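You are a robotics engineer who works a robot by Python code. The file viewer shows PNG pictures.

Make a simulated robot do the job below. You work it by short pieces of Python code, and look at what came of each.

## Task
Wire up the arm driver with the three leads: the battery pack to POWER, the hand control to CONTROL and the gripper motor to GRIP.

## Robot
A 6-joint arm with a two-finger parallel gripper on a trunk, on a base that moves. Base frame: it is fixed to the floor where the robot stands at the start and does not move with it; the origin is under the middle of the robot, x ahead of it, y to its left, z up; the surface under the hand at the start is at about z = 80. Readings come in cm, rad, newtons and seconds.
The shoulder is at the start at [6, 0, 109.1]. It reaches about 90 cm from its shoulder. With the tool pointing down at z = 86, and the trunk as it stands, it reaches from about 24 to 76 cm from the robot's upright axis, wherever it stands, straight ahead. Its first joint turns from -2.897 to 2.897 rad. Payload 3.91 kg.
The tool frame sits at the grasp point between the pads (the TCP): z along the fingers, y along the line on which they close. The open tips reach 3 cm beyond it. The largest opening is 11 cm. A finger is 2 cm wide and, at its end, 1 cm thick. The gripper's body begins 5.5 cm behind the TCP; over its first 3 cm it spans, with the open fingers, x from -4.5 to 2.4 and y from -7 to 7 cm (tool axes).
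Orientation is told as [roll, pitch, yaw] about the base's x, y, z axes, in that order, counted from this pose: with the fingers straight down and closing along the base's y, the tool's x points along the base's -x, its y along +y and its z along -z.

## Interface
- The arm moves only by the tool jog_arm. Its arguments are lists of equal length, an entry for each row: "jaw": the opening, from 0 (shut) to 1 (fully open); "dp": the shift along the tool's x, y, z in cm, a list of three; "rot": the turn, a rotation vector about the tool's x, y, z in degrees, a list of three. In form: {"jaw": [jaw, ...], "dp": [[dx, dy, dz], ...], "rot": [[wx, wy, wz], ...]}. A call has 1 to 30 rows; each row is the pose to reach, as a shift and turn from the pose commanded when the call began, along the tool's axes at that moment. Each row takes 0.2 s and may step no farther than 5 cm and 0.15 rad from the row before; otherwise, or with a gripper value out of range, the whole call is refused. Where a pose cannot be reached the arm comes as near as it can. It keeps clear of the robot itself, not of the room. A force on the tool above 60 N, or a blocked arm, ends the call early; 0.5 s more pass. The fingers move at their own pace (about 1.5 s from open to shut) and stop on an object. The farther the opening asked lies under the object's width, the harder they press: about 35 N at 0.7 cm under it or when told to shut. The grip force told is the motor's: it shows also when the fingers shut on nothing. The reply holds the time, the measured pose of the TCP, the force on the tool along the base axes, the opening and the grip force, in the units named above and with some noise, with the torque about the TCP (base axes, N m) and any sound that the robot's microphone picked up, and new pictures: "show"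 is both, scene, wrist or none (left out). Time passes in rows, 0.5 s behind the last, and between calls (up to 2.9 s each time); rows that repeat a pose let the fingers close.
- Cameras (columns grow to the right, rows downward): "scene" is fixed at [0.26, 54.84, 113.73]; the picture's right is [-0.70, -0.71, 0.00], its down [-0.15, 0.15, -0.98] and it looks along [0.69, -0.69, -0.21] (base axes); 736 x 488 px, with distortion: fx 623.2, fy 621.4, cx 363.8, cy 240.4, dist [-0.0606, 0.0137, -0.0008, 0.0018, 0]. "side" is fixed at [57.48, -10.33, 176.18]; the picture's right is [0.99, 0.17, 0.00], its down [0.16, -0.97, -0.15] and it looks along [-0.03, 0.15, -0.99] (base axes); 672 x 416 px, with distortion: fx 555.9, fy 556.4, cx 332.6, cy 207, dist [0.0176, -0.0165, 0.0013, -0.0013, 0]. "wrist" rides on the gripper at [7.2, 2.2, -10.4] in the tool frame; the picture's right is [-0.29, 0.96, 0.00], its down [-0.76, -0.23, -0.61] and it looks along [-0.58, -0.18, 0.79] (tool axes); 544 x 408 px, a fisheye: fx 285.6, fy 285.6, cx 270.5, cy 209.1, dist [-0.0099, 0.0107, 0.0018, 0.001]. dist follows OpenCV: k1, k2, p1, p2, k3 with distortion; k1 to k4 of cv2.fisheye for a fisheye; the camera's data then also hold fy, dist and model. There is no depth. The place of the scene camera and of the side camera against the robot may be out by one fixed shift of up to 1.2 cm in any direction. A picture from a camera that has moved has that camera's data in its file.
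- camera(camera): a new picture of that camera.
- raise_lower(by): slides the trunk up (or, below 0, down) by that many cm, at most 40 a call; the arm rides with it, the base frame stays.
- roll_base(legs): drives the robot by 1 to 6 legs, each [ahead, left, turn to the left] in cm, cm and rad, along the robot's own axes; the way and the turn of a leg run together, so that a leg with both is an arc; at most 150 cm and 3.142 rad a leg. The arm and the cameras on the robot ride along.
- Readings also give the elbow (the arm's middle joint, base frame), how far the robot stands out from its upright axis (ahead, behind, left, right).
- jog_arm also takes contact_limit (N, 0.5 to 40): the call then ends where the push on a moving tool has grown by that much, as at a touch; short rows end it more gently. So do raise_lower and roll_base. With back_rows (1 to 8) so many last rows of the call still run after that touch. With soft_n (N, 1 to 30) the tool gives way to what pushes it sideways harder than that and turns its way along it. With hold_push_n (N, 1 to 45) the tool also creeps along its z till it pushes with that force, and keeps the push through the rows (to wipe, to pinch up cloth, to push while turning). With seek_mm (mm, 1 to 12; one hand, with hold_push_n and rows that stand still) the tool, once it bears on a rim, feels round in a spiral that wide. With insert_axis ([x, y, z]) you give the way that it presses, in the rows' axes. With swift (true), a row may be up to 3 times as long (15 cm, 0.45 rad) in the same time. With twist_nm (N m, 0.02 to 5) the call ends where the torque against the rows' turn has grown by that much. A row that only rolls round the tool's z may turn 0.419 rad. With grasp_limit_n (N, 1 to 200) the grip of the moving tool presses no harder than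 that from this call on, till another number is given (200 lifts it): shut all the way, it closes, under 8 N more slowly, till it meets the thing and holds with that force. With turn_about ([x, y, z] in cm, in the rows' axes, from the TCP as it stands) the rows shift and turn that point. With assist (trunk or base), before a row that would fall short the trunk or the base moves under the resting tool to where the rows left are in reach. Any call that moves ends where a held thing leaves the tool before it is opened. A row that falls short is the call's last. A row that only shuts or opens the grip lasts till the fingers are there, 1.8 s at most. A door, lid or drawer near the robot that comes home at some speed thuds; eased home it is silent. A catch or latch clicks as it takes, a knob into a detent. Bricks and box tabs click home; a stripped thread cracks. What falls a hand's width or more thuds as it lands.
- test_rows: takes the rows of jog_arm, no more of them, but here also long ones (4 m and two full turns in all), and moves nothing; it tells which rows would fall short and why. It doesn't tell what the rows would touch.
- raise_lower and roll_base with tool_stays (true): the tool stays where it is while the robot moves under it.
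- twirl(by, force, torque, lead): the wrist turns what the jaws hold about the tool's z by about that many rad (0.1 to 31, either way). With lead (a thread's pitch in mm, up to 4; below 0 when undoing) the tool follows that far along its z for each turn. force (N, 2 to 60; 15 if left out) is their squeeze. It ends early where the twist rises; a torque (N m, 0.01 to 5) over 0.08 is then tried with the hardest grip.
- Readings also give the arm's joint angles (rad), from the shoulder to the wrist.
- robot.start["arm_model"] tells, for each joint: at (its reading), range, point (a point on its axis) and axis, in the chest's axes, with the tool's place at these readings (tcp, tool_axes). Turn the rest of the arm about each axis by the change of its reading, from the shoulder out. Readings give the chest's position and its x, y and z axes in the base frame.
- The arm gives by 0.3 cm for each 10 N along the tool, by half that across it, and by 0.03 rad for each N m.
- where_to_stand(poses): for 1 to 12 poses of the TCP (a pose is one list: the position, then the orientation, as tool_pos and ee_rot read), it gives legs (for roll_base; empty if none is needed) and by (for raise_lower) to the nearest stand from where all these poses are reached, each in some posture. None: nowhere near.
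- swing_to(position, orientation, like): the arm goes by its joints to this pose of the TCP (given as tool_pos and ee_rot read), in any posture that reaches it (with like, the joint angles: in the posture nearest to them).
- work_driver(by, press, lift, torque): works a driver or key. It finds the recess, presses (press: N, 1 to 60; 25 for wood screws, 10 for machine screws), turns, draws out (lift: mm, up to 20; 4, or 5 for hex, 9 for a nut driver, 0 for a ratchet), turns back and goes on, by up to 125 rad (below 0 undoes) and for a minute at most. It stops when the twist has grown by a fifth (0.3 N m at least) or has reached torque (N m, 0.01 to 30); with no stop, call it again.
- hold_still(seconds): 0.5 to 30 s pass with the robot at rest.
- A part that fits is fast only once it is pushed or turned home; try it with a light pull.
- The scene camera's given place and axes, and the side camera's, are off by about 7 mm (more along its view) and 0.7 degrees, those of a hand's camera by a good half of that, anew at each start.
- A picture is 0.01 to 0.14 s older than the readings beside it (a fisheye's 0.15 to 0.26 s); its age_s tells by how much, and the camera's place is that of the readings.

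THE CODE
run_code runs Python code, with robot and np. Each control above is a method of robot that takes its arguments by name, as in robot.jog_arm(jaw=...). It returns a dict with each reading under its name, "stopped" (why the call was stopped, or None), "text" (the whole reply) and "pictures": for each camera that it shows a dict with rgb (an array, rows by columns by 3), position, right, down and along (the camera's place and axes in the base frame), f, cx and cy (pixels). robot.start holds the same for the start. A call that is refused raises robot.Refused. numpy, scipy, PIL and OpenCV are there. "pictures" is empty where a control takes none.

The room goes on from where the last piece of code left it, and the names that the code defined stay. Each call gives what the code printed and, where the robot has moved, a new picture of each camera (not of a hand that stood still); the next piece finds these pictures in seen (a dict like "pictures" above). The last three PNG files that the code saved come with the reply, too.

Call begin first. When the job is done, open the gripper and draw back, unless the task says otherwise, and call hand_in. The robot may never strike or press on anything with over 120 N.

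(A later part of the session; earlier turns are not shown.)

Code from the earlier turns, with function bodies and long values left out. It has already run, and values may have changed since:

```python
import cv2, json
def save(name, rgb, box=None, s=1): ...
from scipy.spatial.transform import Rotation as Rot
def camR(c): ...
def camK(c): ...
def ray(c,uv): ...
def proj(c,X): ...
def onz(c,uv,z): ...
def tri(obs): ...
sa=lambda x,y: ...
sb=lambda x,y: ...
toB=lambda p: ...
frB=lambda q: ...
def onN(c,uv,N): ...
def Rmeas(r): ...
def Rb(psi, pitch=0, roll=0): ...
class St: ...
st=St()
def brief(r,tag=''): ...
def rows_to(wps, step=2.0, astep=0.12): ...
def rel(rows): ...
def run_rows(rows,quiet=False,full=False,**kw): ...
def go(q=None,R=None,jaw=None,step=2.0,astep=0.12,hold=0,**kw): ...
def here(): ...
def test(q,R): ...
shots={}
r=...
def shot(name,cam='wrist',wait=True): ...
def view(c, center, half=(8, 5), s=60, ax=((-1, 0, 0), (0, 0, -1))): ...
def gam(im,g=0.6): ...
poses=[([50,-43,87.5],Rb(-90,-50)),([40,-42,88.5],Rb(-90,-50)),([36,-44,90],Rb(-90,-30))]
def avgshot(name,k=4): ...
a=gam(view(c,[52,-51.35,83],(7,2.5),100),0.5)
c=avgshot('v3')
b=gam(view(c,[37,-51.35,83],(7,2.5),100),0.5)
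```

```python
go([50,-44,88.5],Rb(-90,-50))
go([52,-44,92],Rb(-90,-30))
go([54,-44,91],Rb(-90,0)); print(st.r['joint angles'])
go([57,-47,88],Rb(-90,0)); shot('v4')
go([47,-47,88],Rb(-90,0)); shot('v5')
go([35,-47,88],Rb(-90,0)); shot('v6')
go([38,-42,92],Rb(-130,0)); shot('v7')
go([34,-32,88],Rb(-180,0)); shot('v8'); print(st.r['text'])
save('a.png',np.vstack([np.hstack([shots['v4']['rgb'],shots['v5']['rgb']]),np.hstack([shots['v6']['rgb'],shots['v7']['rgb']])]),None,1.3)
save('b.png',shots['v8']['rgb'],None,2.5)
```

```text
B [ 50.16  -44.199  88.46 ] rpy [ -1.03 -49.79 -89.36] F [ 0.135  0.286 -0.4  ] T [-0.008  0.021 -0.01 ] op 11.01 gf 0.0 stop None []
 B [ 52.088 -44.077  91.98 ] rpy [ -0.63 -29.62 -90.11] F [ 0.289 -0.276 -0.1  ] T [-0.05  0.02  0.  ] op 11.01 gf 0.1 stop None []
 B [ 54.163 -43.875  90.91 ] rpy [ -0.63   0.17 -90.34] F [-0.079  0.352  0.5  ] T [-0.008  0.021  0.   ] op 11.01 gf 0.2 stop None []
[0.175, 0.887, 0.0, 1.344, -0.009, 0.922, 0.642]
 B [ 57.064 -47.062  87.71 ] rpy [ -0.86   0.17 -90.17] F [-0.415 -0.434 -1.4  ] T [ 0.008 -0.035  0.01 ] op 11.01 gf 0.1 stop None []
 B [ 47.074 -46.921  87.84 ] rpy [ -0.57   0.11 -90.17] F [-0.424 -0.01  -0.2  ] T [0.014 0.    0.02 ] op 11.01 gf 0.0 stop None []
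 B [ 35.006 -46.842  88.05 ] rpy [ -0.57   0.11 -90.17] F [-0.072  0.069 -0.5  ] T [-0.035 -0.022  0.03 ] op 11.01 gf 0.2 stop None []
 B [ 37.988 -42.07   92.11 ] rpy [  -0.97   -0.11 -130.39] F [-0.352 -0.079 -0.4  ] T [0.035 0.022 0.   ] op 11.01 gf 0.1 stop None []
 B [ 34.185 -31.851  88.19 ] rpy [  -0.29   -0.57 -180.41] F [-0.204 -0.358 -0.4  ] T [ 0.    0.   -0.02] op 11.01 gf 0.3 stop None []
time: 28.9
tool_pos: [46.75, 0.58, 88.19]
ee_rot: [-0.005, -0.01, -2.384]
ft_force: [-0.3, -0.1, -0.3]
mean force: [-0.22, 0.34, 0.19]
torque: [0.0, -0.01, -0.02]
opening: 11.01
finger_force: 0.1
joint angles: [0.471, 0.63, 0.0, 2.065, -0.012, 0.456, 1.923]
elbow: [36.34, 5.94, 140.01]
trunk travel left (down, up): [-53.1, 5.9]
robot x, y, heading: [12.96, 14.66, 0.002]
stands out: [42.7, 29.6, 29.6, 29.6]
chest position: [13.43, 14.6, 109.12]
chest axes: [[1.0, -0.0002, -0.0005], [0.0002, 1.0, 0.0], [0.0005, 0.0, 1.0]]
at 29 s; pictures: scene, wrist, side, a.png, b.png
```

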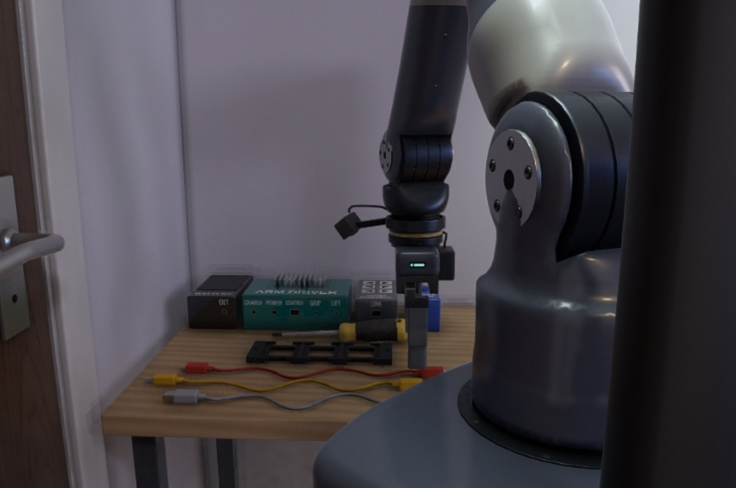

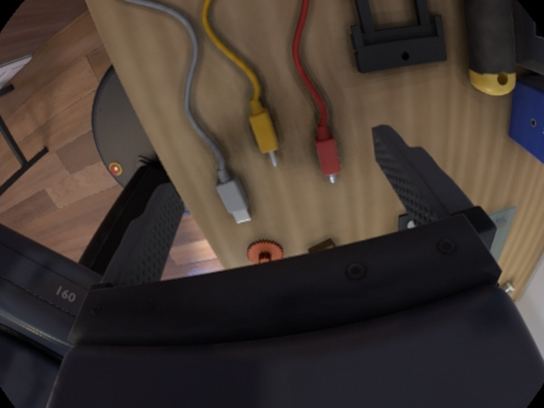

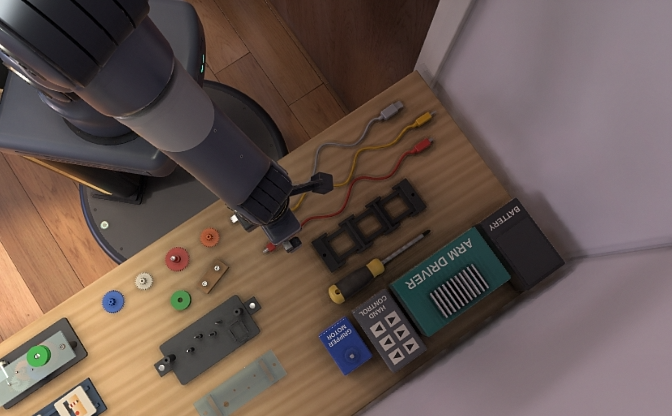

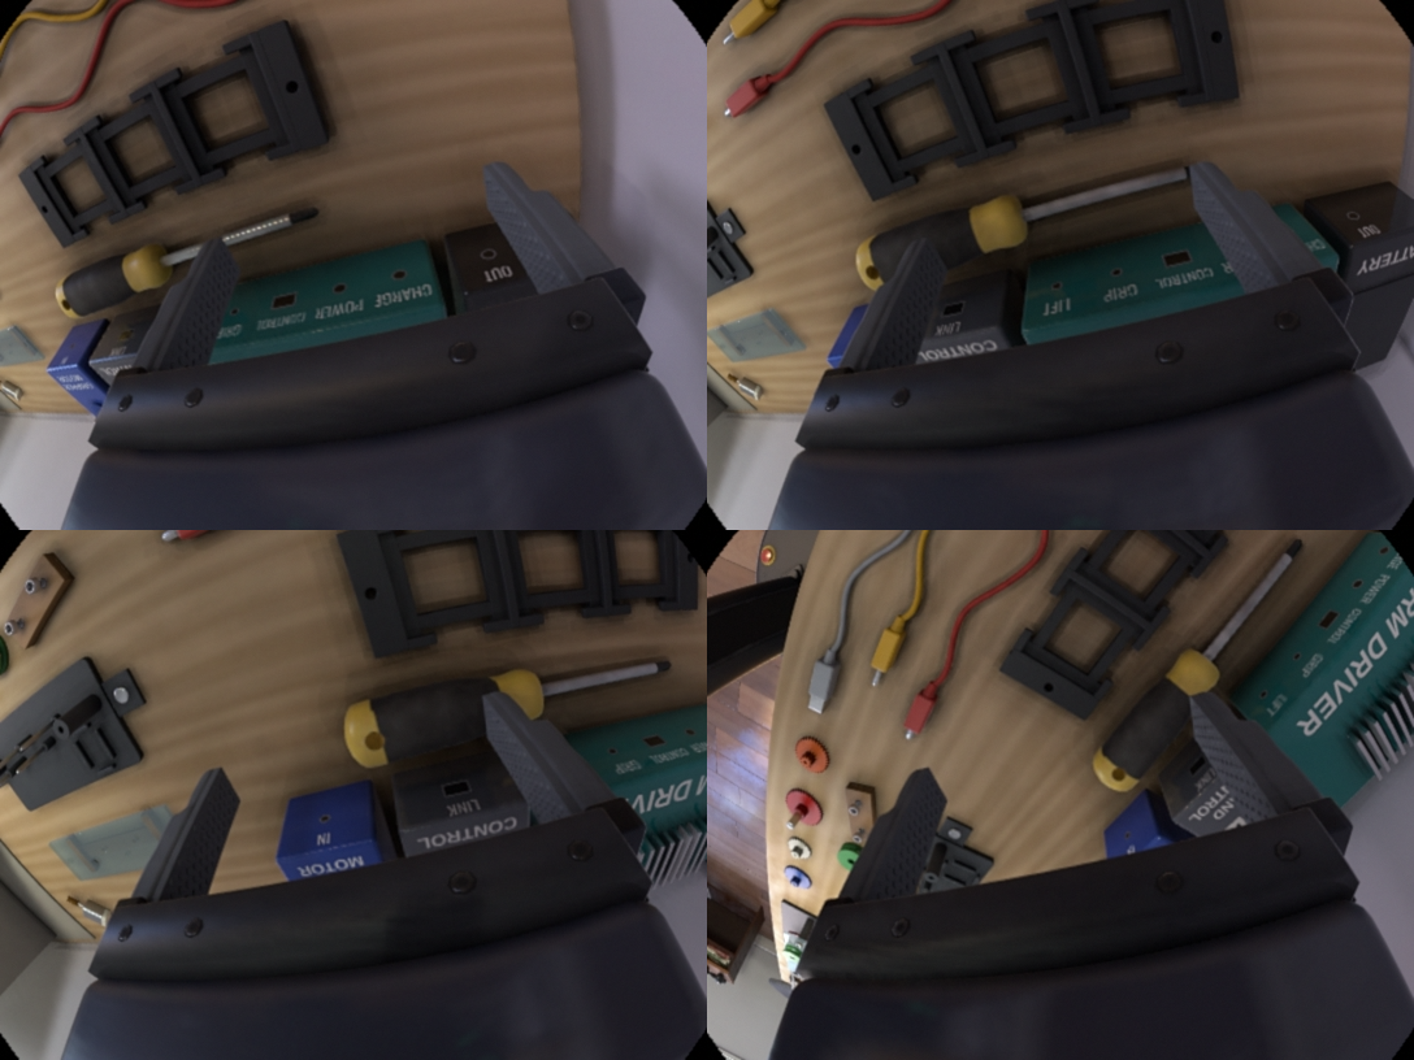

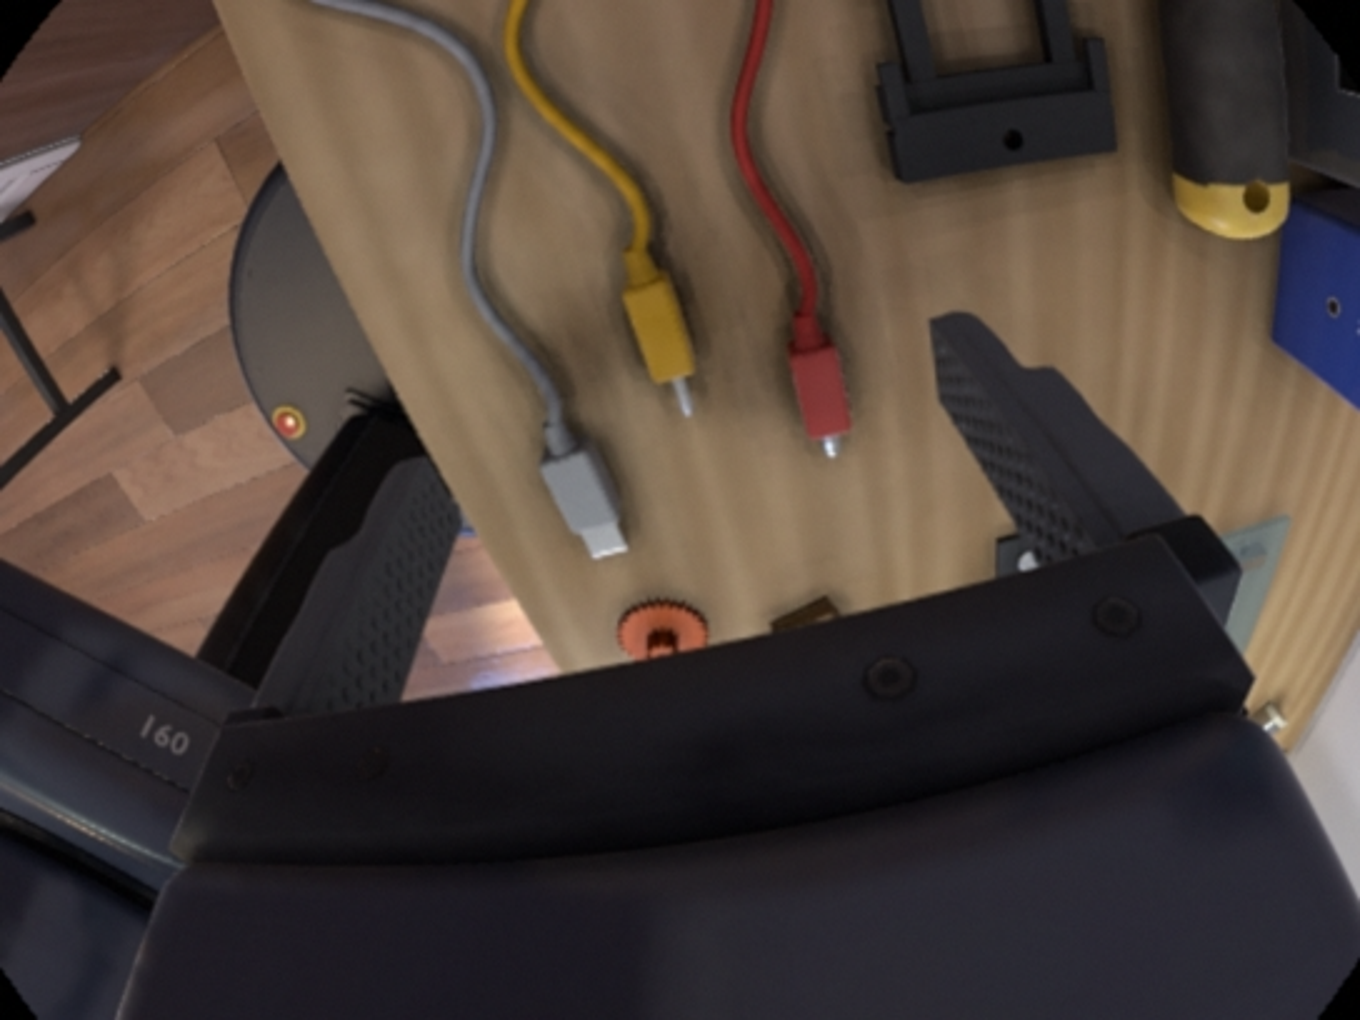

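```python
go([44,-40,90],Rb(-150,0)); shot('v9')
go([52,-42,90],Rb(-55,0)); shot('v10')
go([56,-42,88],Rb(0,0)); shot('v11')
go([58,-31,87],Rb(0,0)); shot('v12'); print(st.r['text'])
save('a.png',np.vstack([np.hstack([shots['v9']['rgb'],shots['v10']['rgb']]),np.hstack([shots['v11']['rgb'],shots['v12']['rgb']])]),None,1.3)
TOP=((-1,0,0),(0,1,0))
save('b.png',np.hstack([gam(view(shots['v12'],[62.5,-31,81],(6,7),60,TOP),.7),gam(view(shots['v8'],[32,-31,81],(6,7),60,TOP),.7)]))
```

```text
B [ 44.076 -40.1    89.93 ] rpy [  -0.97   -0.57 -150.16] F [-0.431  0.273 -0.2  ] T [-0.028 -0.001  0.01 ] op 11.01 gf 0.0 stop None []
 B [ 52.17  -42.109  90.02 ] rpy [ -0.23   0.69 -54.99] F [ 1.102  1.298 -0.5  ] T [ 0.008 -0.021 -0.01 ] op 11.01 gf 0.1 stop None []
 B [ 56.102 -42.077  87.77 ] rpy [ 0.34  0.52 -0.21] F [-0.349 -0.22  -0.5  ] T [ 0.    0.   -0.01] op 11.01 gf 0.0 stop None []
 B [ 58.157 -31.01   86.91 ] rpy [ 0.23  0.57 -0.38] F [-0.063 -0.355 -0.2  ] T [-0.014 -0.014 -0.01 ] op 11.01 gf 0.1 stop None []
time: 39.5
tool_pos: [63.53, 17.7, 86.9]
ee_rot: [0.006, 0.01, 0.756]
ft_force: [-0.2, -1.3, -0.4]
mean force: [-0.47, -0.08, 0.03]
torque: [0.01, -0.01, 0.0]
opening: 11.01
finger_force: 0.1
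joint angles: [-0.072, 0.85, 0.0, 1.606, -0.003, 0.695, -0.682]
elbow: [44.41, 16.35, 135.23]
trunk travel left (down, up): [-53.1, 5.9]
robot x, y, heading: [12.96, 14.66, 0.002]
stands out: [55.8, 29.6, 29.6, 29.6]
chest position: [13.44, 14.7, 109.11]
chest axes: [[1.0, -0.0001, -0.0009], [0.0001, 1.0, -0.0005], [0.0009, 0.0005, 1.0]]
at 40 s; pictures: scene, wrist, side, a.png, b.png
```

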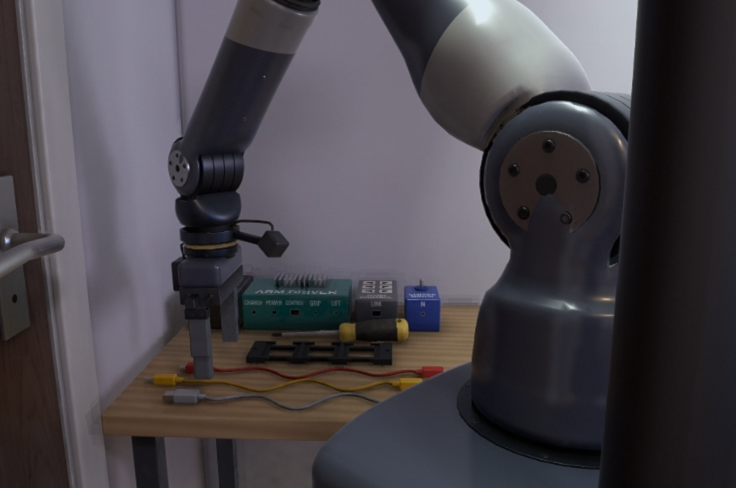

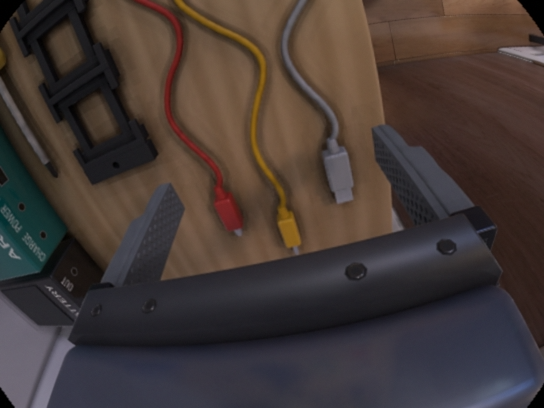

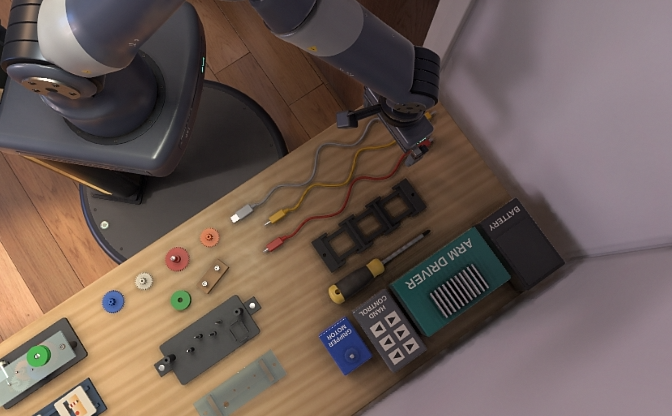

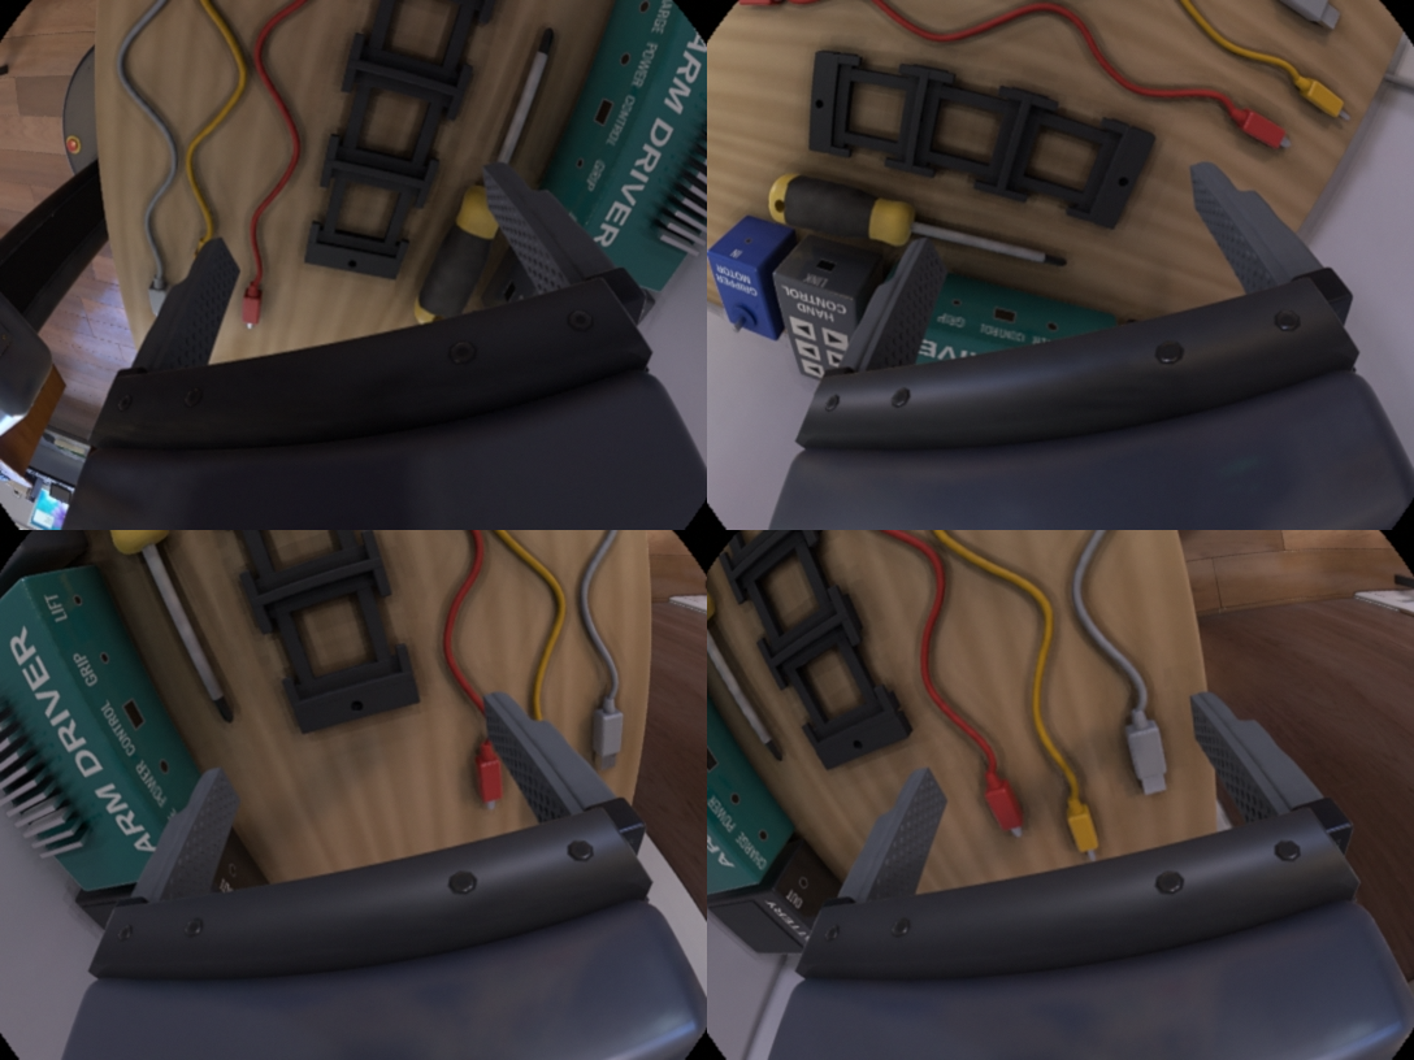

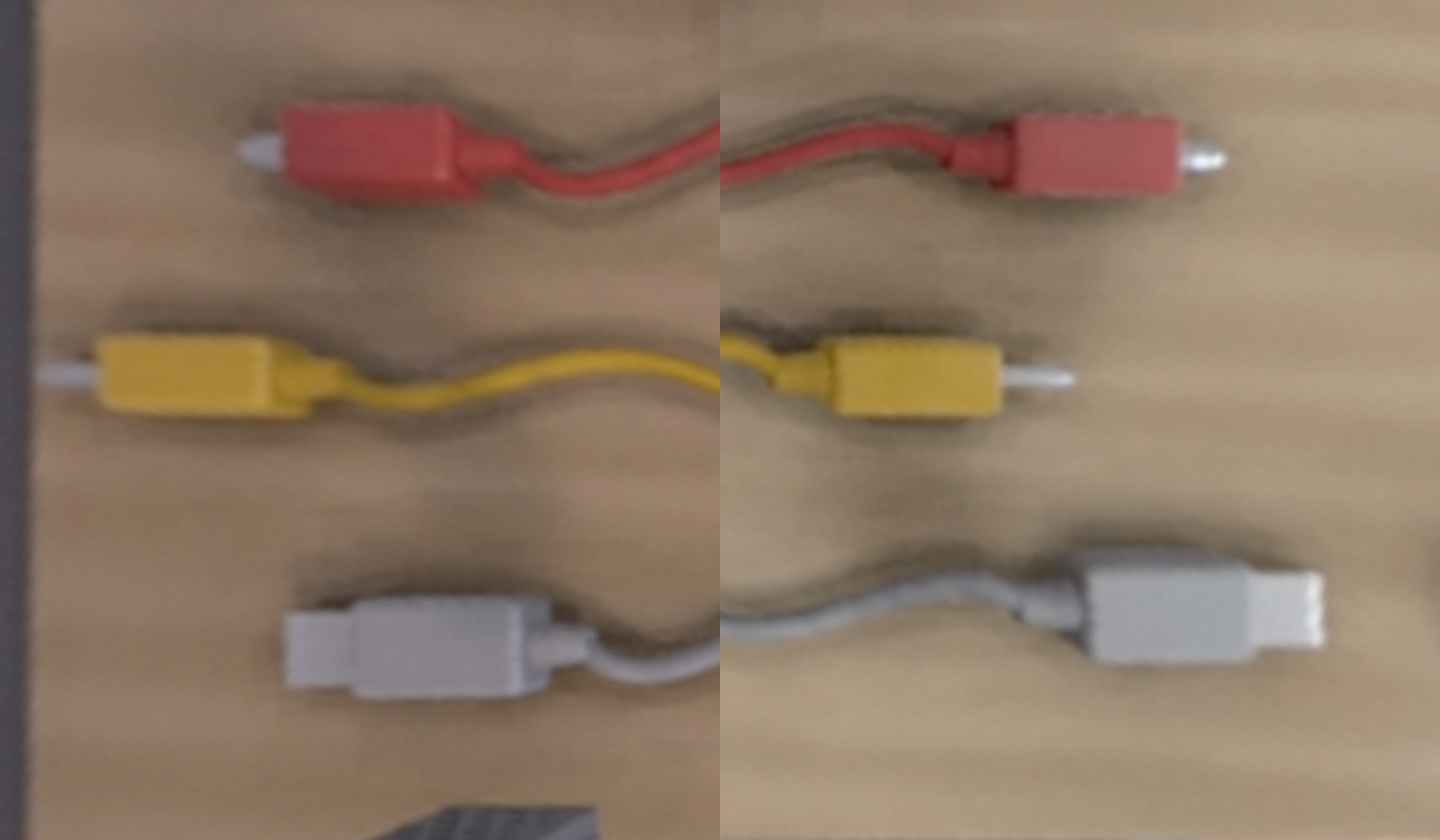

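```python
FACE=((-1,0,0),(0,0,-1))
LM={'OUT':([62.8,-51.35,83.05],FACE),'CHARGE':([58.1,-51.35,83.05],FACE),'POWER':([54.95,-51.35,83.05],FACE),'CONTROL':([51.75,-51.35,83.05],FACE),'GRIP':([48.55,-51.35,83.05],FACE),'LIFT':([45.35,-51.35,83.05],FACE),'LINK':([39.1,-51.35,83.05],FACE),'IN':([32.0,-51.35,83.05],FACE),'hR':([37.4,-41.0,81],TOP),'hL':([55.6,-41.0,81],TOP)}
names=['v%d'%i for i in range(13)]
rowsI=[]
for v in names:
    rowsI.append(np.hstack([cv2.copyMakeBorder(gam(view(shots[v],LM[k][0],(1.5,1.3),36,LM[k][1]),.5),1,1,1,1,cv2.BORDER_CONSTANT,value=(255,255,255)) for k in LM]))
save('a.png',np.vstack(rowsI))
```

```text
at 40 s; pictures: a.png
```

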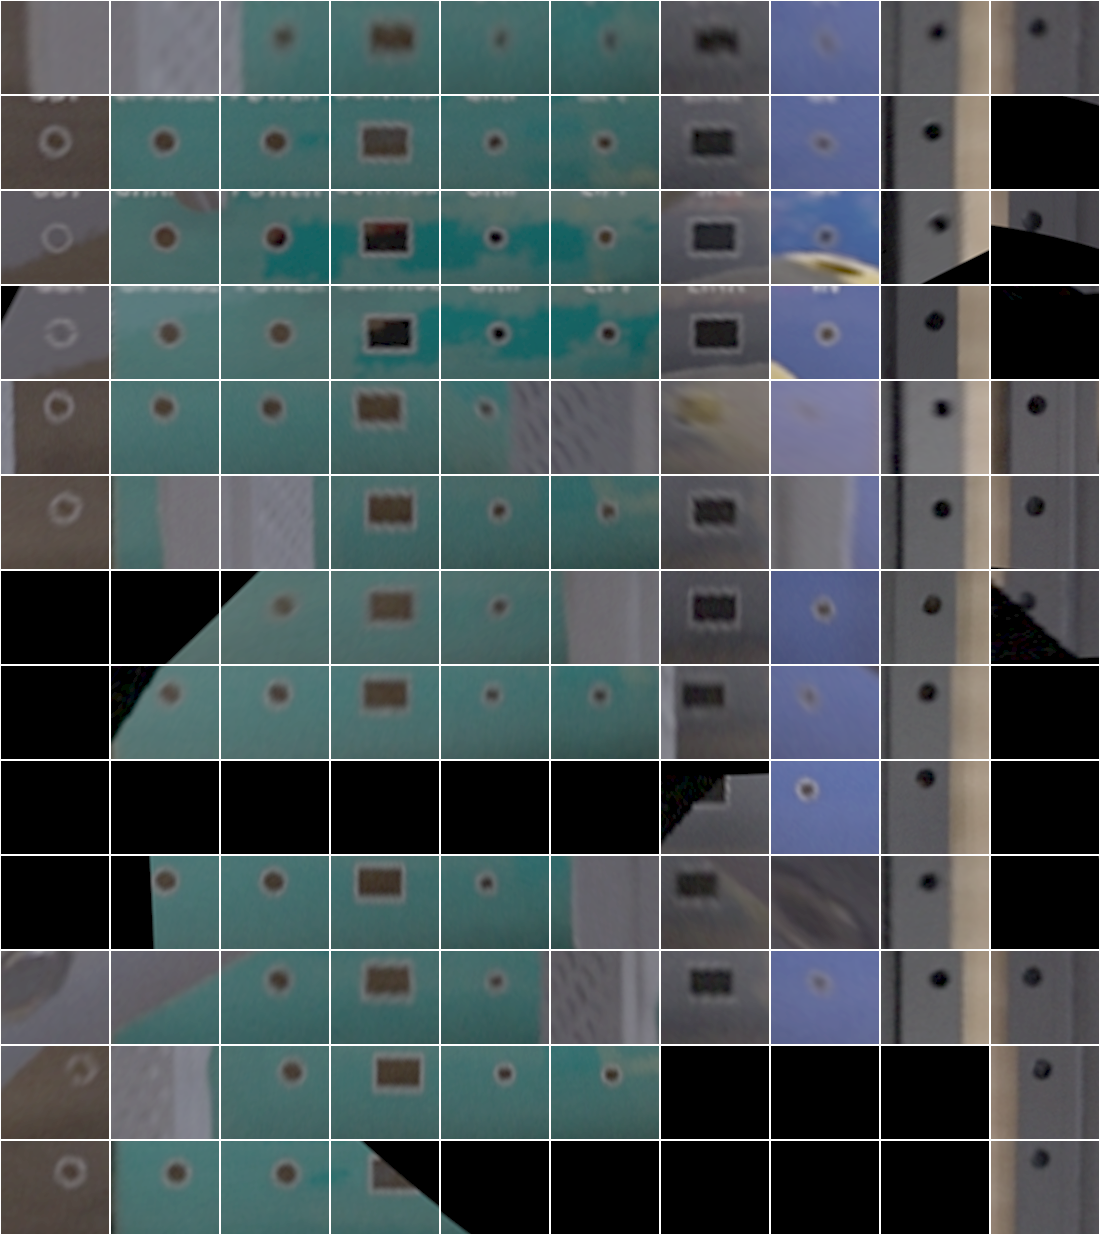

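```python
from scipy.optimize import least_squares
from scipy.ndimage import gaussian_filter
def templ(k,s=60):
    if k in('CONTROL','LINK'): hx,hy=1.0,0.8
    elif k[0]=='h': hx=hy=0.45
    else: hx=hy=0.6
    gx,gy=np.meshgrid(np.arange(-int(hx*s),int(hx*s)+1)/s,np.arange(-int(hy*s),int(hy*s)+1)/s)
    if k in('CONTROL','LINK'): d=np.maximum(abs(gx)-.62,abs(gy)-.41)
    else: d=np.hypot(gx,gy)-{'OUT':.28,'CHARGE':.29,'POWER':.29,'hR':.22,'hL':.22}.get(k,.19)
    t=np.where(d<0,-.3 if k=='OUT' else -1.,np.where(d<.12,0 if k[0]=='h' else .9,0))
    return gaussian_filter(t,0.06*s).astype(np.float32)
def findlm(c,k,center=None,half=(1.7,1.5),s=60):
    ctr,ax=LM[k]; ctr=np.array(ctr if center is None else center,float)
    im=view(c,ctr,half,s,ax).astype(np.float32)@np.array([.3,.59,.11],np.float32)
    t=templ(k,s); m=cv2.matchTemplate(im,t,cv2.TM_CCOEFF_NORMED)
    y,x=np.unravel_index(m.argmax(),m.shape)
    px=(x+(t.shape[1]-1)/2-im.shape[1]/2)/s; py=(y+(t.shape[0]-1)/2-im.shape[0]/2)/s
    X=ctr+px*np.array(ax[0])+py*np.array(ax[1])
    return proj(c,frB(X)),m.max(),X
allS='OUT CHARGE POWER CONTROL GRIP LIFT LINK IN '
vis={'v0':'POWER CONTROL LINK hR hL','v1':allS+'hR','v2':allS+'hR','v3':allS+'hR','v4':'OUT CHARGE POWER CONTROL GRIP hR hL','v5':'OUT CONTROL GRIP LIFT LINK hR hL','v6':'POWER CONTROL GRIP LINK IN hR','v7':'CHARGE POWER CONTROL GRIP LIFT IN hR','v8':'IN hR','v9':'POWER CONTROL GRIP LINK hR','v10':'POWER CONTROL GRIP LINK IN hR hL','v11':'POWER CONTROL GRIP LIFT hL','v12':'OUT CHARGE POWER hL'}
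OBS=[]
for v,ks in vis.items():
    for k in ks.split():
        uv,sc,X=findlm(shots[v],k)
        if sc>.6: OBS.append((v,k,uv))
        else: print('low',v,k,sc)
keys=list(LM)
CT=np.array([7.2,2.2,-10.4]); 
CR=Rot.from_matrix(np.array([shots[v]['tR'].T@camR(shots[v]).T for v in names])).mean().as_matrix()
def corr(c,x,mode):
    d=dict(c)
    if mode=='cam': Rc=camR(c).T; p=np.array(c['position'])
    elif mode=='tcp': Rc=c['tR']@CR; p=c['tp']+c['tR']@CT
    elif mode=='cmd': Rc=c['cR']@CR; p=c['cp']+c['cR']@CT
    Rt=Rc@CR.T
    d['position']=p+Rt@x[:3]; R2=Rt@Rot.from_rotvec(x[3:6]).as_matrix()@CR
    d['right'],d['down'],d['along']=R2.T
    if len(x)>6: d['f']=c['f']*(1+x[6]); d['fy']=c['fy']*(1+x[6])
    return d
def res(z,mode,nx):
    x=z[:nx]; L=z[nx:].reshape(-1,3); cs={v:corr(shots[v],x,mode) for v in vis}
    return np.concatenate([proj(cs[v],frB(L[keys.index(k)]))-uv for v,k,uv in OBS])
sol={}
for mode in('cam','tcp'):
  for nx in (6,7):
    z0=np.r_[np.zeros(nx),np.ravel([LM[k][0] for k in keys])]
    o=least_squares(res,z0,args=(mode,nx),loss='soft_l1',f_scale=.7); sol[mode,nx]=o.x
    print(mode,nx,'rms',np.sqrt(np.mean(o.fun**2)),np.median(abs(o.fun)),o.x[:3],np.degrees(o.x[3:6]),o.x[6:nx])
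    if nx==6: print(o.x[nx:].reshape(-1,3))
for v in names:
    c=shots[v]; print(v,c['tR'].T@(c['position']-c['tp']),np.degrees(Rot.from_matrix(c['tR'].T@camR(c).T@CR.T).as_rotvec()))
```

```text
low v2 IN 0.23897047
cam 6 rms 0.6936149313696646 0.40690164917961624 [-0.175 -0.083  0.18 ] [-0.052 -0.094  0.269] []
[[ 62.656 -51.754  83.155]
 [ 58.001 -51.772  83.112]
 [ 54.816 -51.759  83.08 ]
 [ 51.617 -51.735  83.078]
 [ 48.423 -51.708  83.072]
 [ 45.216 -51.64   83.088]
 [ 39.003 -51.632  83.059]
 [ 31.908 -51.644  83.006]
 [ 37.405 -41.546  81.054]
 [ 55.794 -41.742  80.981]]
cam 7 rms 0.6874087194912194 0.42600269869028295 [-0.239 -0.099  0.276] [-0.043 -0.11   0.263] [-0.005]
tcp 6 rms 0.5924877071747726 0.243876887987156 [-0.179 -0.107  0.237] [-0.167  0.053  0.132] []
[[ 62.775 -51.831  83.032]
 [ 58.083 -51.851  82.985]
 [ 54.869 -51.81   82.989]
 [ 51.669 -51.8    82.989]
 [ 48.463 -51.774  82.986]
 [ 45.251 -51.791  82.958]
 [ 39.028 -51.684  82.979]
 [ 31.912 -51.655  82.968]
 [ 37.402 -41.584  80.986]
 [ 55.856 -41.739  80.958]]
tcp 7 rms 0.5945121069333974 0.2411987432561773 [-0.146 -0.104  0.188] [-0.184  0.057  0.127] [0.002]
v0 [  7.189   2.067 -10.121] [-0.07   0.015  0.015]
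v1 [  7.297   2.178 -10.331] [-0.183 -0.021 -0.07 ]
v2 [  7.206   2.176 -10.445] [ 0.107  0.004 -0.041]
v3 [  7.169   2.228 -10.42 ] [ 0.012 -0.034  0.006]
v4 [  7.195   2.154 -10.322] [ 0.065 -0.078  0.085]
v5 [  7.327   2.073 -10.351] [-0.033 -0.038  0.018]
v6 [  7.182   2.182 -10.403] [0.011 0.083 0.044]
v7 [  7.219   2.278 -10.272] [ 0.073  0.035 -0.101]
v8 [  7.223   2.376 -10.285] [0.122 0.093 0.025]
v9 [  7.289   2.244 -10.326] [-0.176 -0.005 -0.057]
v10 [  7.187   2.35  -10.394] [-0.054 -0.023 -0.032]
v11 [  7.295   2.216 -10.241] [ 0.061 -0.005  0.004]
v12 [  7.179   2.252 -10.365] [ 0.063 -0.026  0.105]
at 40 s; pictures: none, as the robot has not moved
```

```python
z=sol['tcp',6]; XC=z[:6].copy(); LMB={k:z[6:].reshape(-1,3)[i] for i,k in enumerate(keys)}
e=res(z,'tcp',6).reshape(-1,2)
for v in vis:
    print(v,' '.join('%s(%.1f,%.1f)'%(k,*e[i]) for i,(vv,k,_) in enumerate(OBS) if vv==v))
cal=lambda c: corr(c,XC,'tcp')
def grid(im,center,half,s,ax,step=1.0):
    im=np.ascontiguousarray(im).copy(); H,W=im.shape[:2]
    for j,(a,L) in enumerate(zip(ax,(W,H))):
        a=np.array(a,float); i=np.argmax(abs(a)); sg=a[i]; c0=center[i]
        for val in np.arange(np.ceil((c0-half[j])/step)*step,c0+half[j],step):
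            p=int(round((val-c0)/sg*s+L/2))
            ov=im.copy()
            if j==0: cv2.line(ov,(p,0),(p,H),(0,255,255),1)
            else: cv2.line(ov,(0,p),(W,p),(0,255,255),1)
            im=cv2.addWeighted(ov,.3,im,.7,0)
            cv2.putText(im,'%g'%round(val,2),(p+2,12) if j==0 else (2,p-2),cv2.FONT_HERSHEY_SIMPLEX,.42,(255,255,255),1,cv2.LINE_AA)
    return im
def gv(c,center,half,s,ax=TOP,g=.65,step=1.0): return grid(gam(view(c,center,half,s,ax),g),center,half,s,ax,step)
save('a.png',np.hstack([gv(cal(shots['v12']),[62.5,-31,81.2],(6,7),60),gv(cal(shots['v8']),[32,-31,81.2],(6,7),60)]))
save('b.png',np.vstack([gv(cal(shots['v10']),[44,-45.5,81.5],(14,8),45),gv(cal(shots['v6']),[44,-45.5,81.5],(14,8),45)]))
save('c.png',np.vstack([gv(cal(shots['v3']),[42,-47.7,82.5],(10,3),70,FACE),gv(cal(shots['v2']),[42,-47.7,82.5],(10,3),70,FACE)]))
```

```text
v0 POWER(0.1,-0.2) CONTROL(0.2,-0.0) LINK(0.2,-0.2) hR(0.3,-0.0) hL(-0.2,-0.1)
v1 OUT(0.2,0.1) CHARGE(0.2,0.1) POWER(0.2,0.0) CONTROL(0.4,0.2) GRIP(0.5,0.1) LIFT(0.7,-0.1) LINK(0.1,0.0) IN(0.2,0.1) hR(0.2,0.2)
v2 OUT(-0.7,-0.3) CHARGE(-0.9,-0.5) POWER(-0.8,-0.1) CONTROL(-0.7,-0.2) GRIP(-0.6,-0.1) LIFT(-0.7,-0.2) LINK(-1.0,0.4) hR(-0.8,0.1)
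v3 OUT(-0.0,0.2) CHARGE(0.1,0.1) POWER(0.3,0.1) CONTROL(0.6,0.2) GRIP(0.8,0.1) LIFT(0.7,-0.1) LINK(0.9,0.0) IN(0.7,0.3) hR(1.6,-0.2)
v4 OUT(-0.1,-0.0) CHARGE(-0.2,0.2) POWER(-0.6,0.2) CONTROL(-0.6,0.2) GRIP(-0.6,0.3) hR(-1.0,0.1) hL(-0.5,-0.1)
v5 OUT(-0.0,-0.2) CONTROL(0.0,-0.2) GRIP(-0.1,-0.2) LIFT(-0.1,0.0) LINK(-0.2,-0.5) hR(-0.2,-0.2) hL(-0.2,0.2)
v6 POWER(-0.6,1.1) CONTROL(-0.5,1.3) GRIP(-0.6,1.2) LINK(-0.6,1.1) IN(-0.3,1.1) hR(-0.2,1.8)
v7 CHARGE(-0.1,-0.4) POWER(-0.6,-0.2) CONTROL(-0.4,-0.1) GRIP(-0.3,-0.1) LIFT(-0.1,0.1) IN(-0.2,-0.2) hR(-0.4,0.1)
v8 IN(-0.9,0.2) hR(-0.2,0.5)
v9 POWER(1.4,-0.9) CONTROL(1.5,-0.8) GRIP(1.4,-0.6) LINK(0.8,-0.1) hR(1.0,0.1)
v10 POWER(1.3,-0.3) CONTROL(1.4,-0.2) GRIP(1.3,-0.3) LINK(0.9,-0.6) IN(0.7,-0.5) hR(0.9,-0.5) hL(1.2,-0.0)
v11 POWER(-0.1,-0.6) CONTROL(-0.2,-0.7) GRIP(-0.1,-0.5) LIFT(-0.3,-0.2) hL(-1.0,-0.4)
v12 OUT(0.2,1.1) CHARGE(0.0,1.0) POWER(-0.2,0.9) hL(0.5,1.1)
at 40 s; pictures: a.png, b.png, c.png
```

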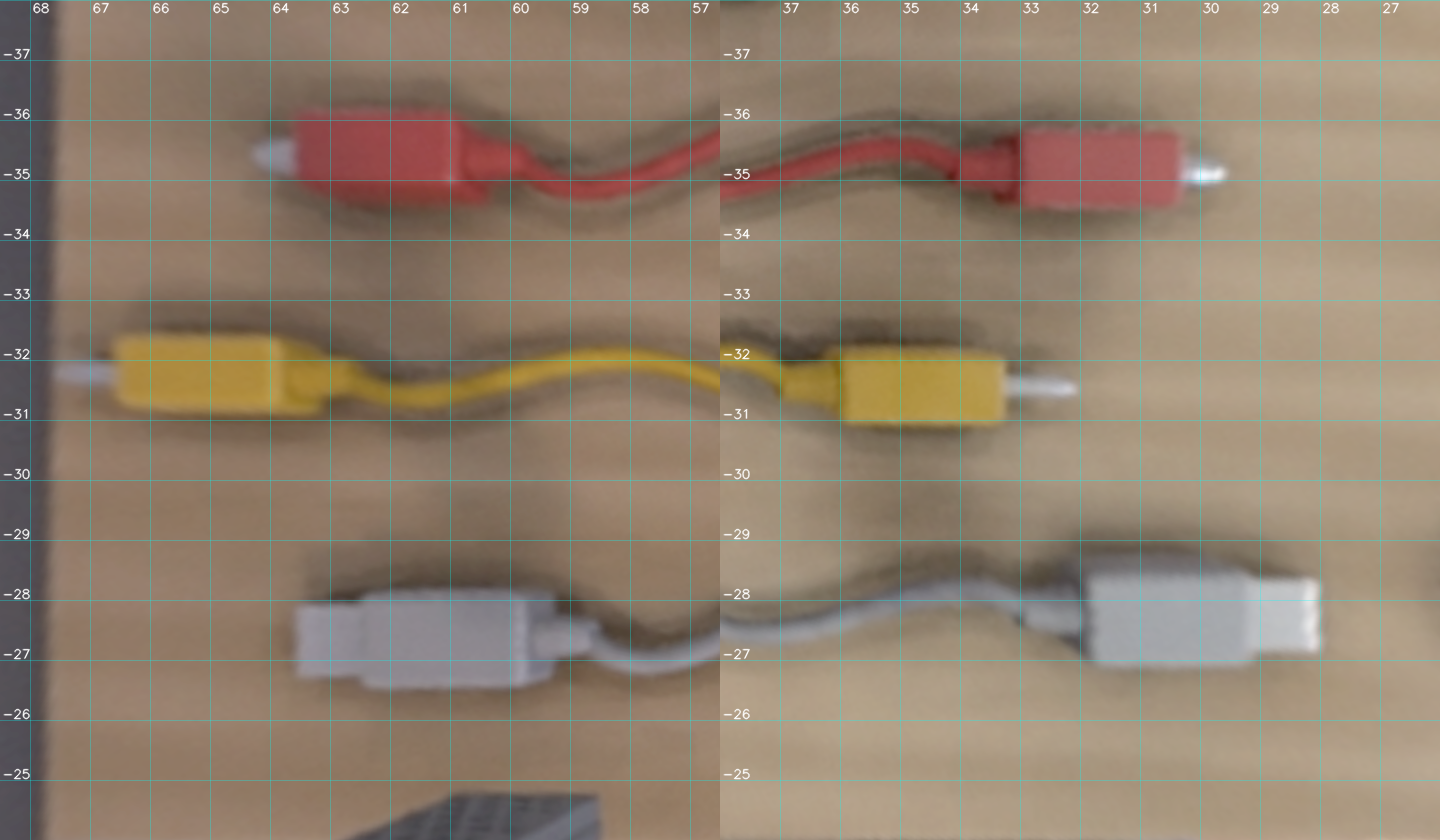

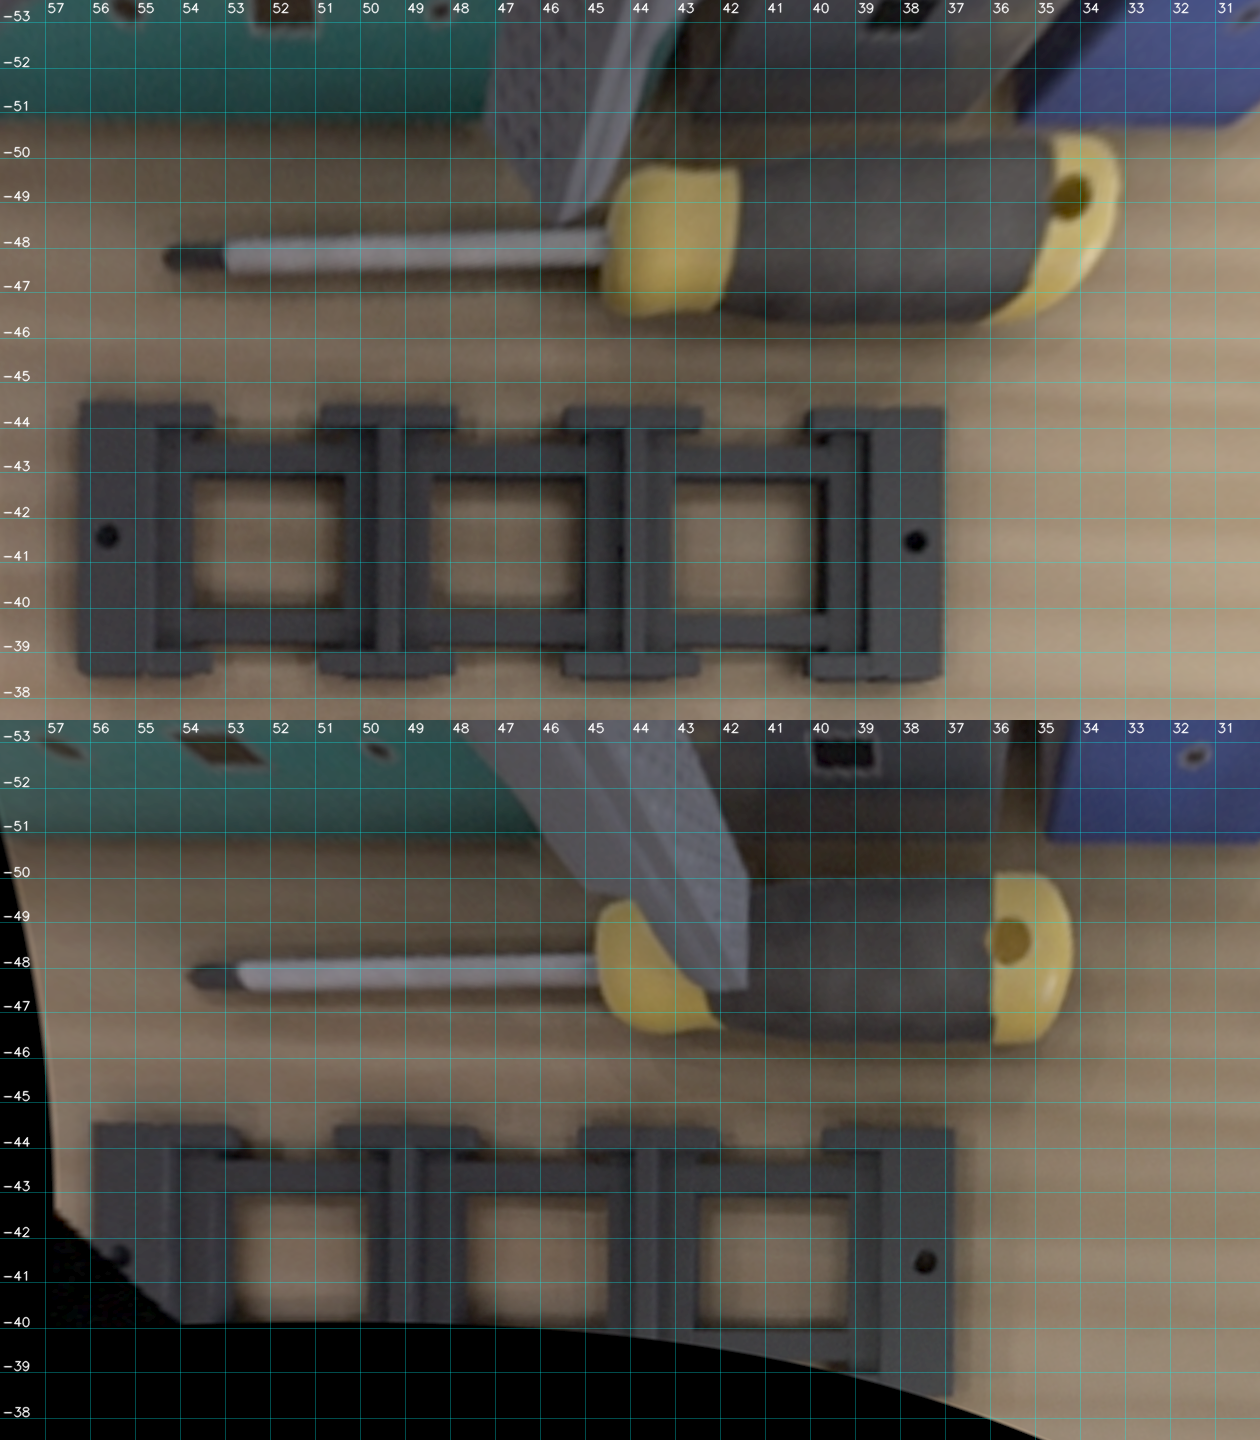

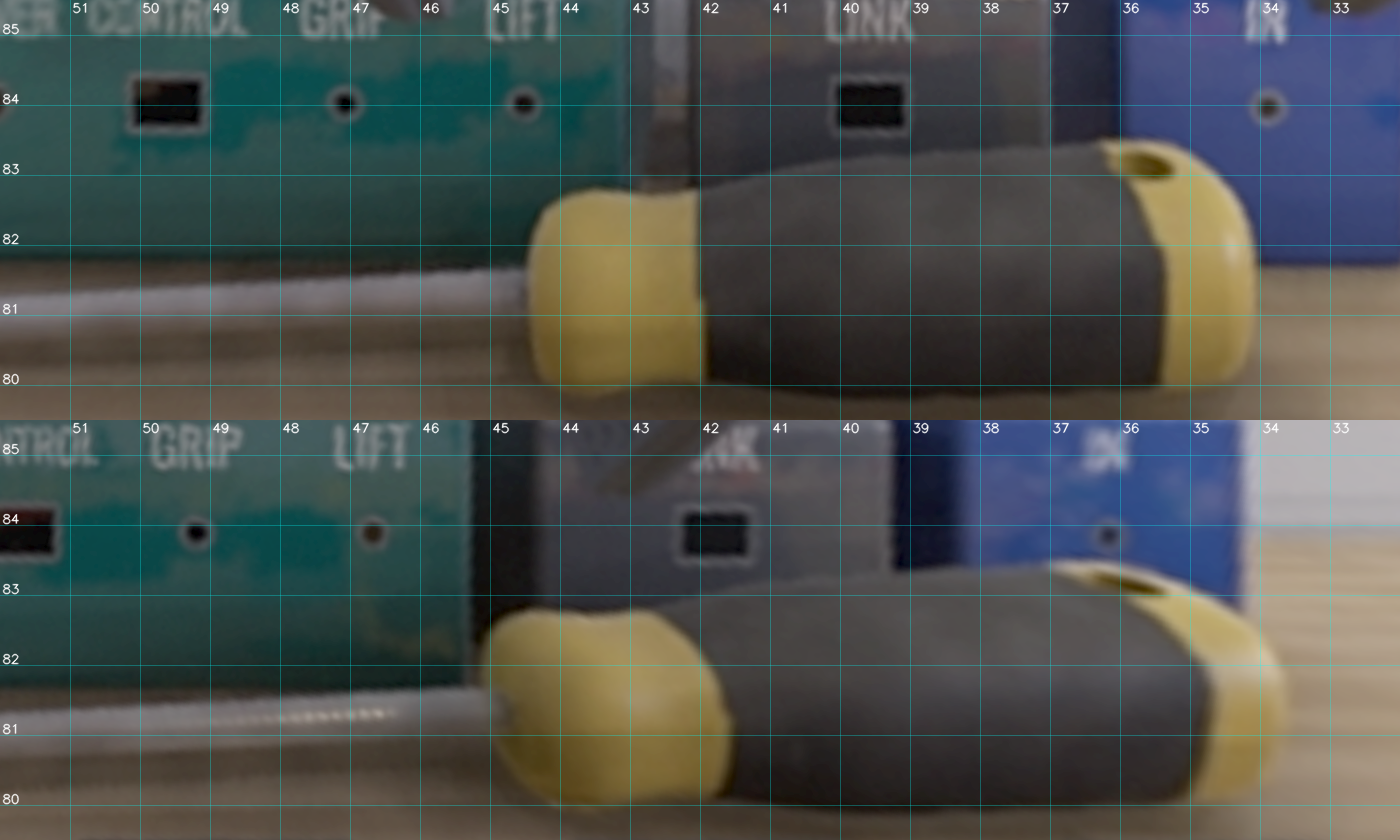

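```python
def sync():
    st.p=np.array(st.r['tool_pos'],float); st.R=Rmeas(st.r)
def err(q,R):
    return toB(np.array(st.r['tool_pos']))-np.array(q), np.degrees(toB(Rot.from_matrix(Rmeas(st.r)@R.T).as_rotvec()))
def goc(q,R,jaw=None,it=3,tol=.04,atol=.15,verbose=True,**kw):
    for i in range(it):
        sync(); go(q,R,jaw,quiet=True,**kw)
        ep,er=err(q,R)
        if st.r['stopped']: break
        if abs(ep).max()<tol and abs(er).max()<atol: break
    sync()
    if verbose: brief(st.r,'it%d'%i)
    return st.r
J=lambda cm: cm/11.0
sync()
go([50,-36,90],Rb(-60),J(2.8))
go([40,-36,90],Rb(-130))
goc([31.95,-35.17,86],Rb(-180.4))
c=cal(shot('r1'))
def draw_f(c,op,s=3,box=(180,80,400,260)):
    im=cv2.resize(gam(c['rgb'],.7),None,fx=s,fy=s,interpolation=cv2.INTER_CUBIC)
    def L(a,b,col):
        pts=proj(c,c['tp']+np.linspace(a,b,12)@c['tR'].T)
        cv2.polylines(im,[np.round(((pts+.5)*s-.5)*8).astype(np.int32)],False,col,1,cv2.LINE_AA,3)
    for sg in(-1,1):
        y=sg*op/2
        L((1,y,3),(1,y,-5),(0,255,0));L((-1,y,3),(-1,y,-5),(0,255,255));L((-1,y,3),(1,y,3),(255,255,0));L((1,y,3),(1,y+sg,3),(255,255,0))
    return im[box[1]*s:box[3]*s,box[0]*s:box[2]*s]
save('a.png',draw_f(c,st.r['opening'],6))
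save('b.png',gv(c,[32,-35,81.2],(5,4),100))
```

```text
B [ 50.169 -35.867  89.84 ] rpy [ -0.11   0.23 -59.86] F [ 0.374 -0.911 -0.1  ] T [-0.007  0.007  0.02 ] op 2.83 gf 0.0 stop None []
 B [ 40.032 -36.111  90.   ] rpy [  -0.23    0.23 -129.99] F [-0.782  0.194 -0.1  ] T [-0.021 -0.022  0.02 ] op 2.83 gf 0.1 stop None []
it2 B [ 31.967 -35.113  86.15 ] rpy [  -0.17    0.06 -180.64] F [-0.289  0.276 -0.9  ] T [-0.028 -0.001  0.01 ] op 2.83 gf 0.0 stop None []
at 49 s; pictures: scene, wrist, side, a.png, b.png
```

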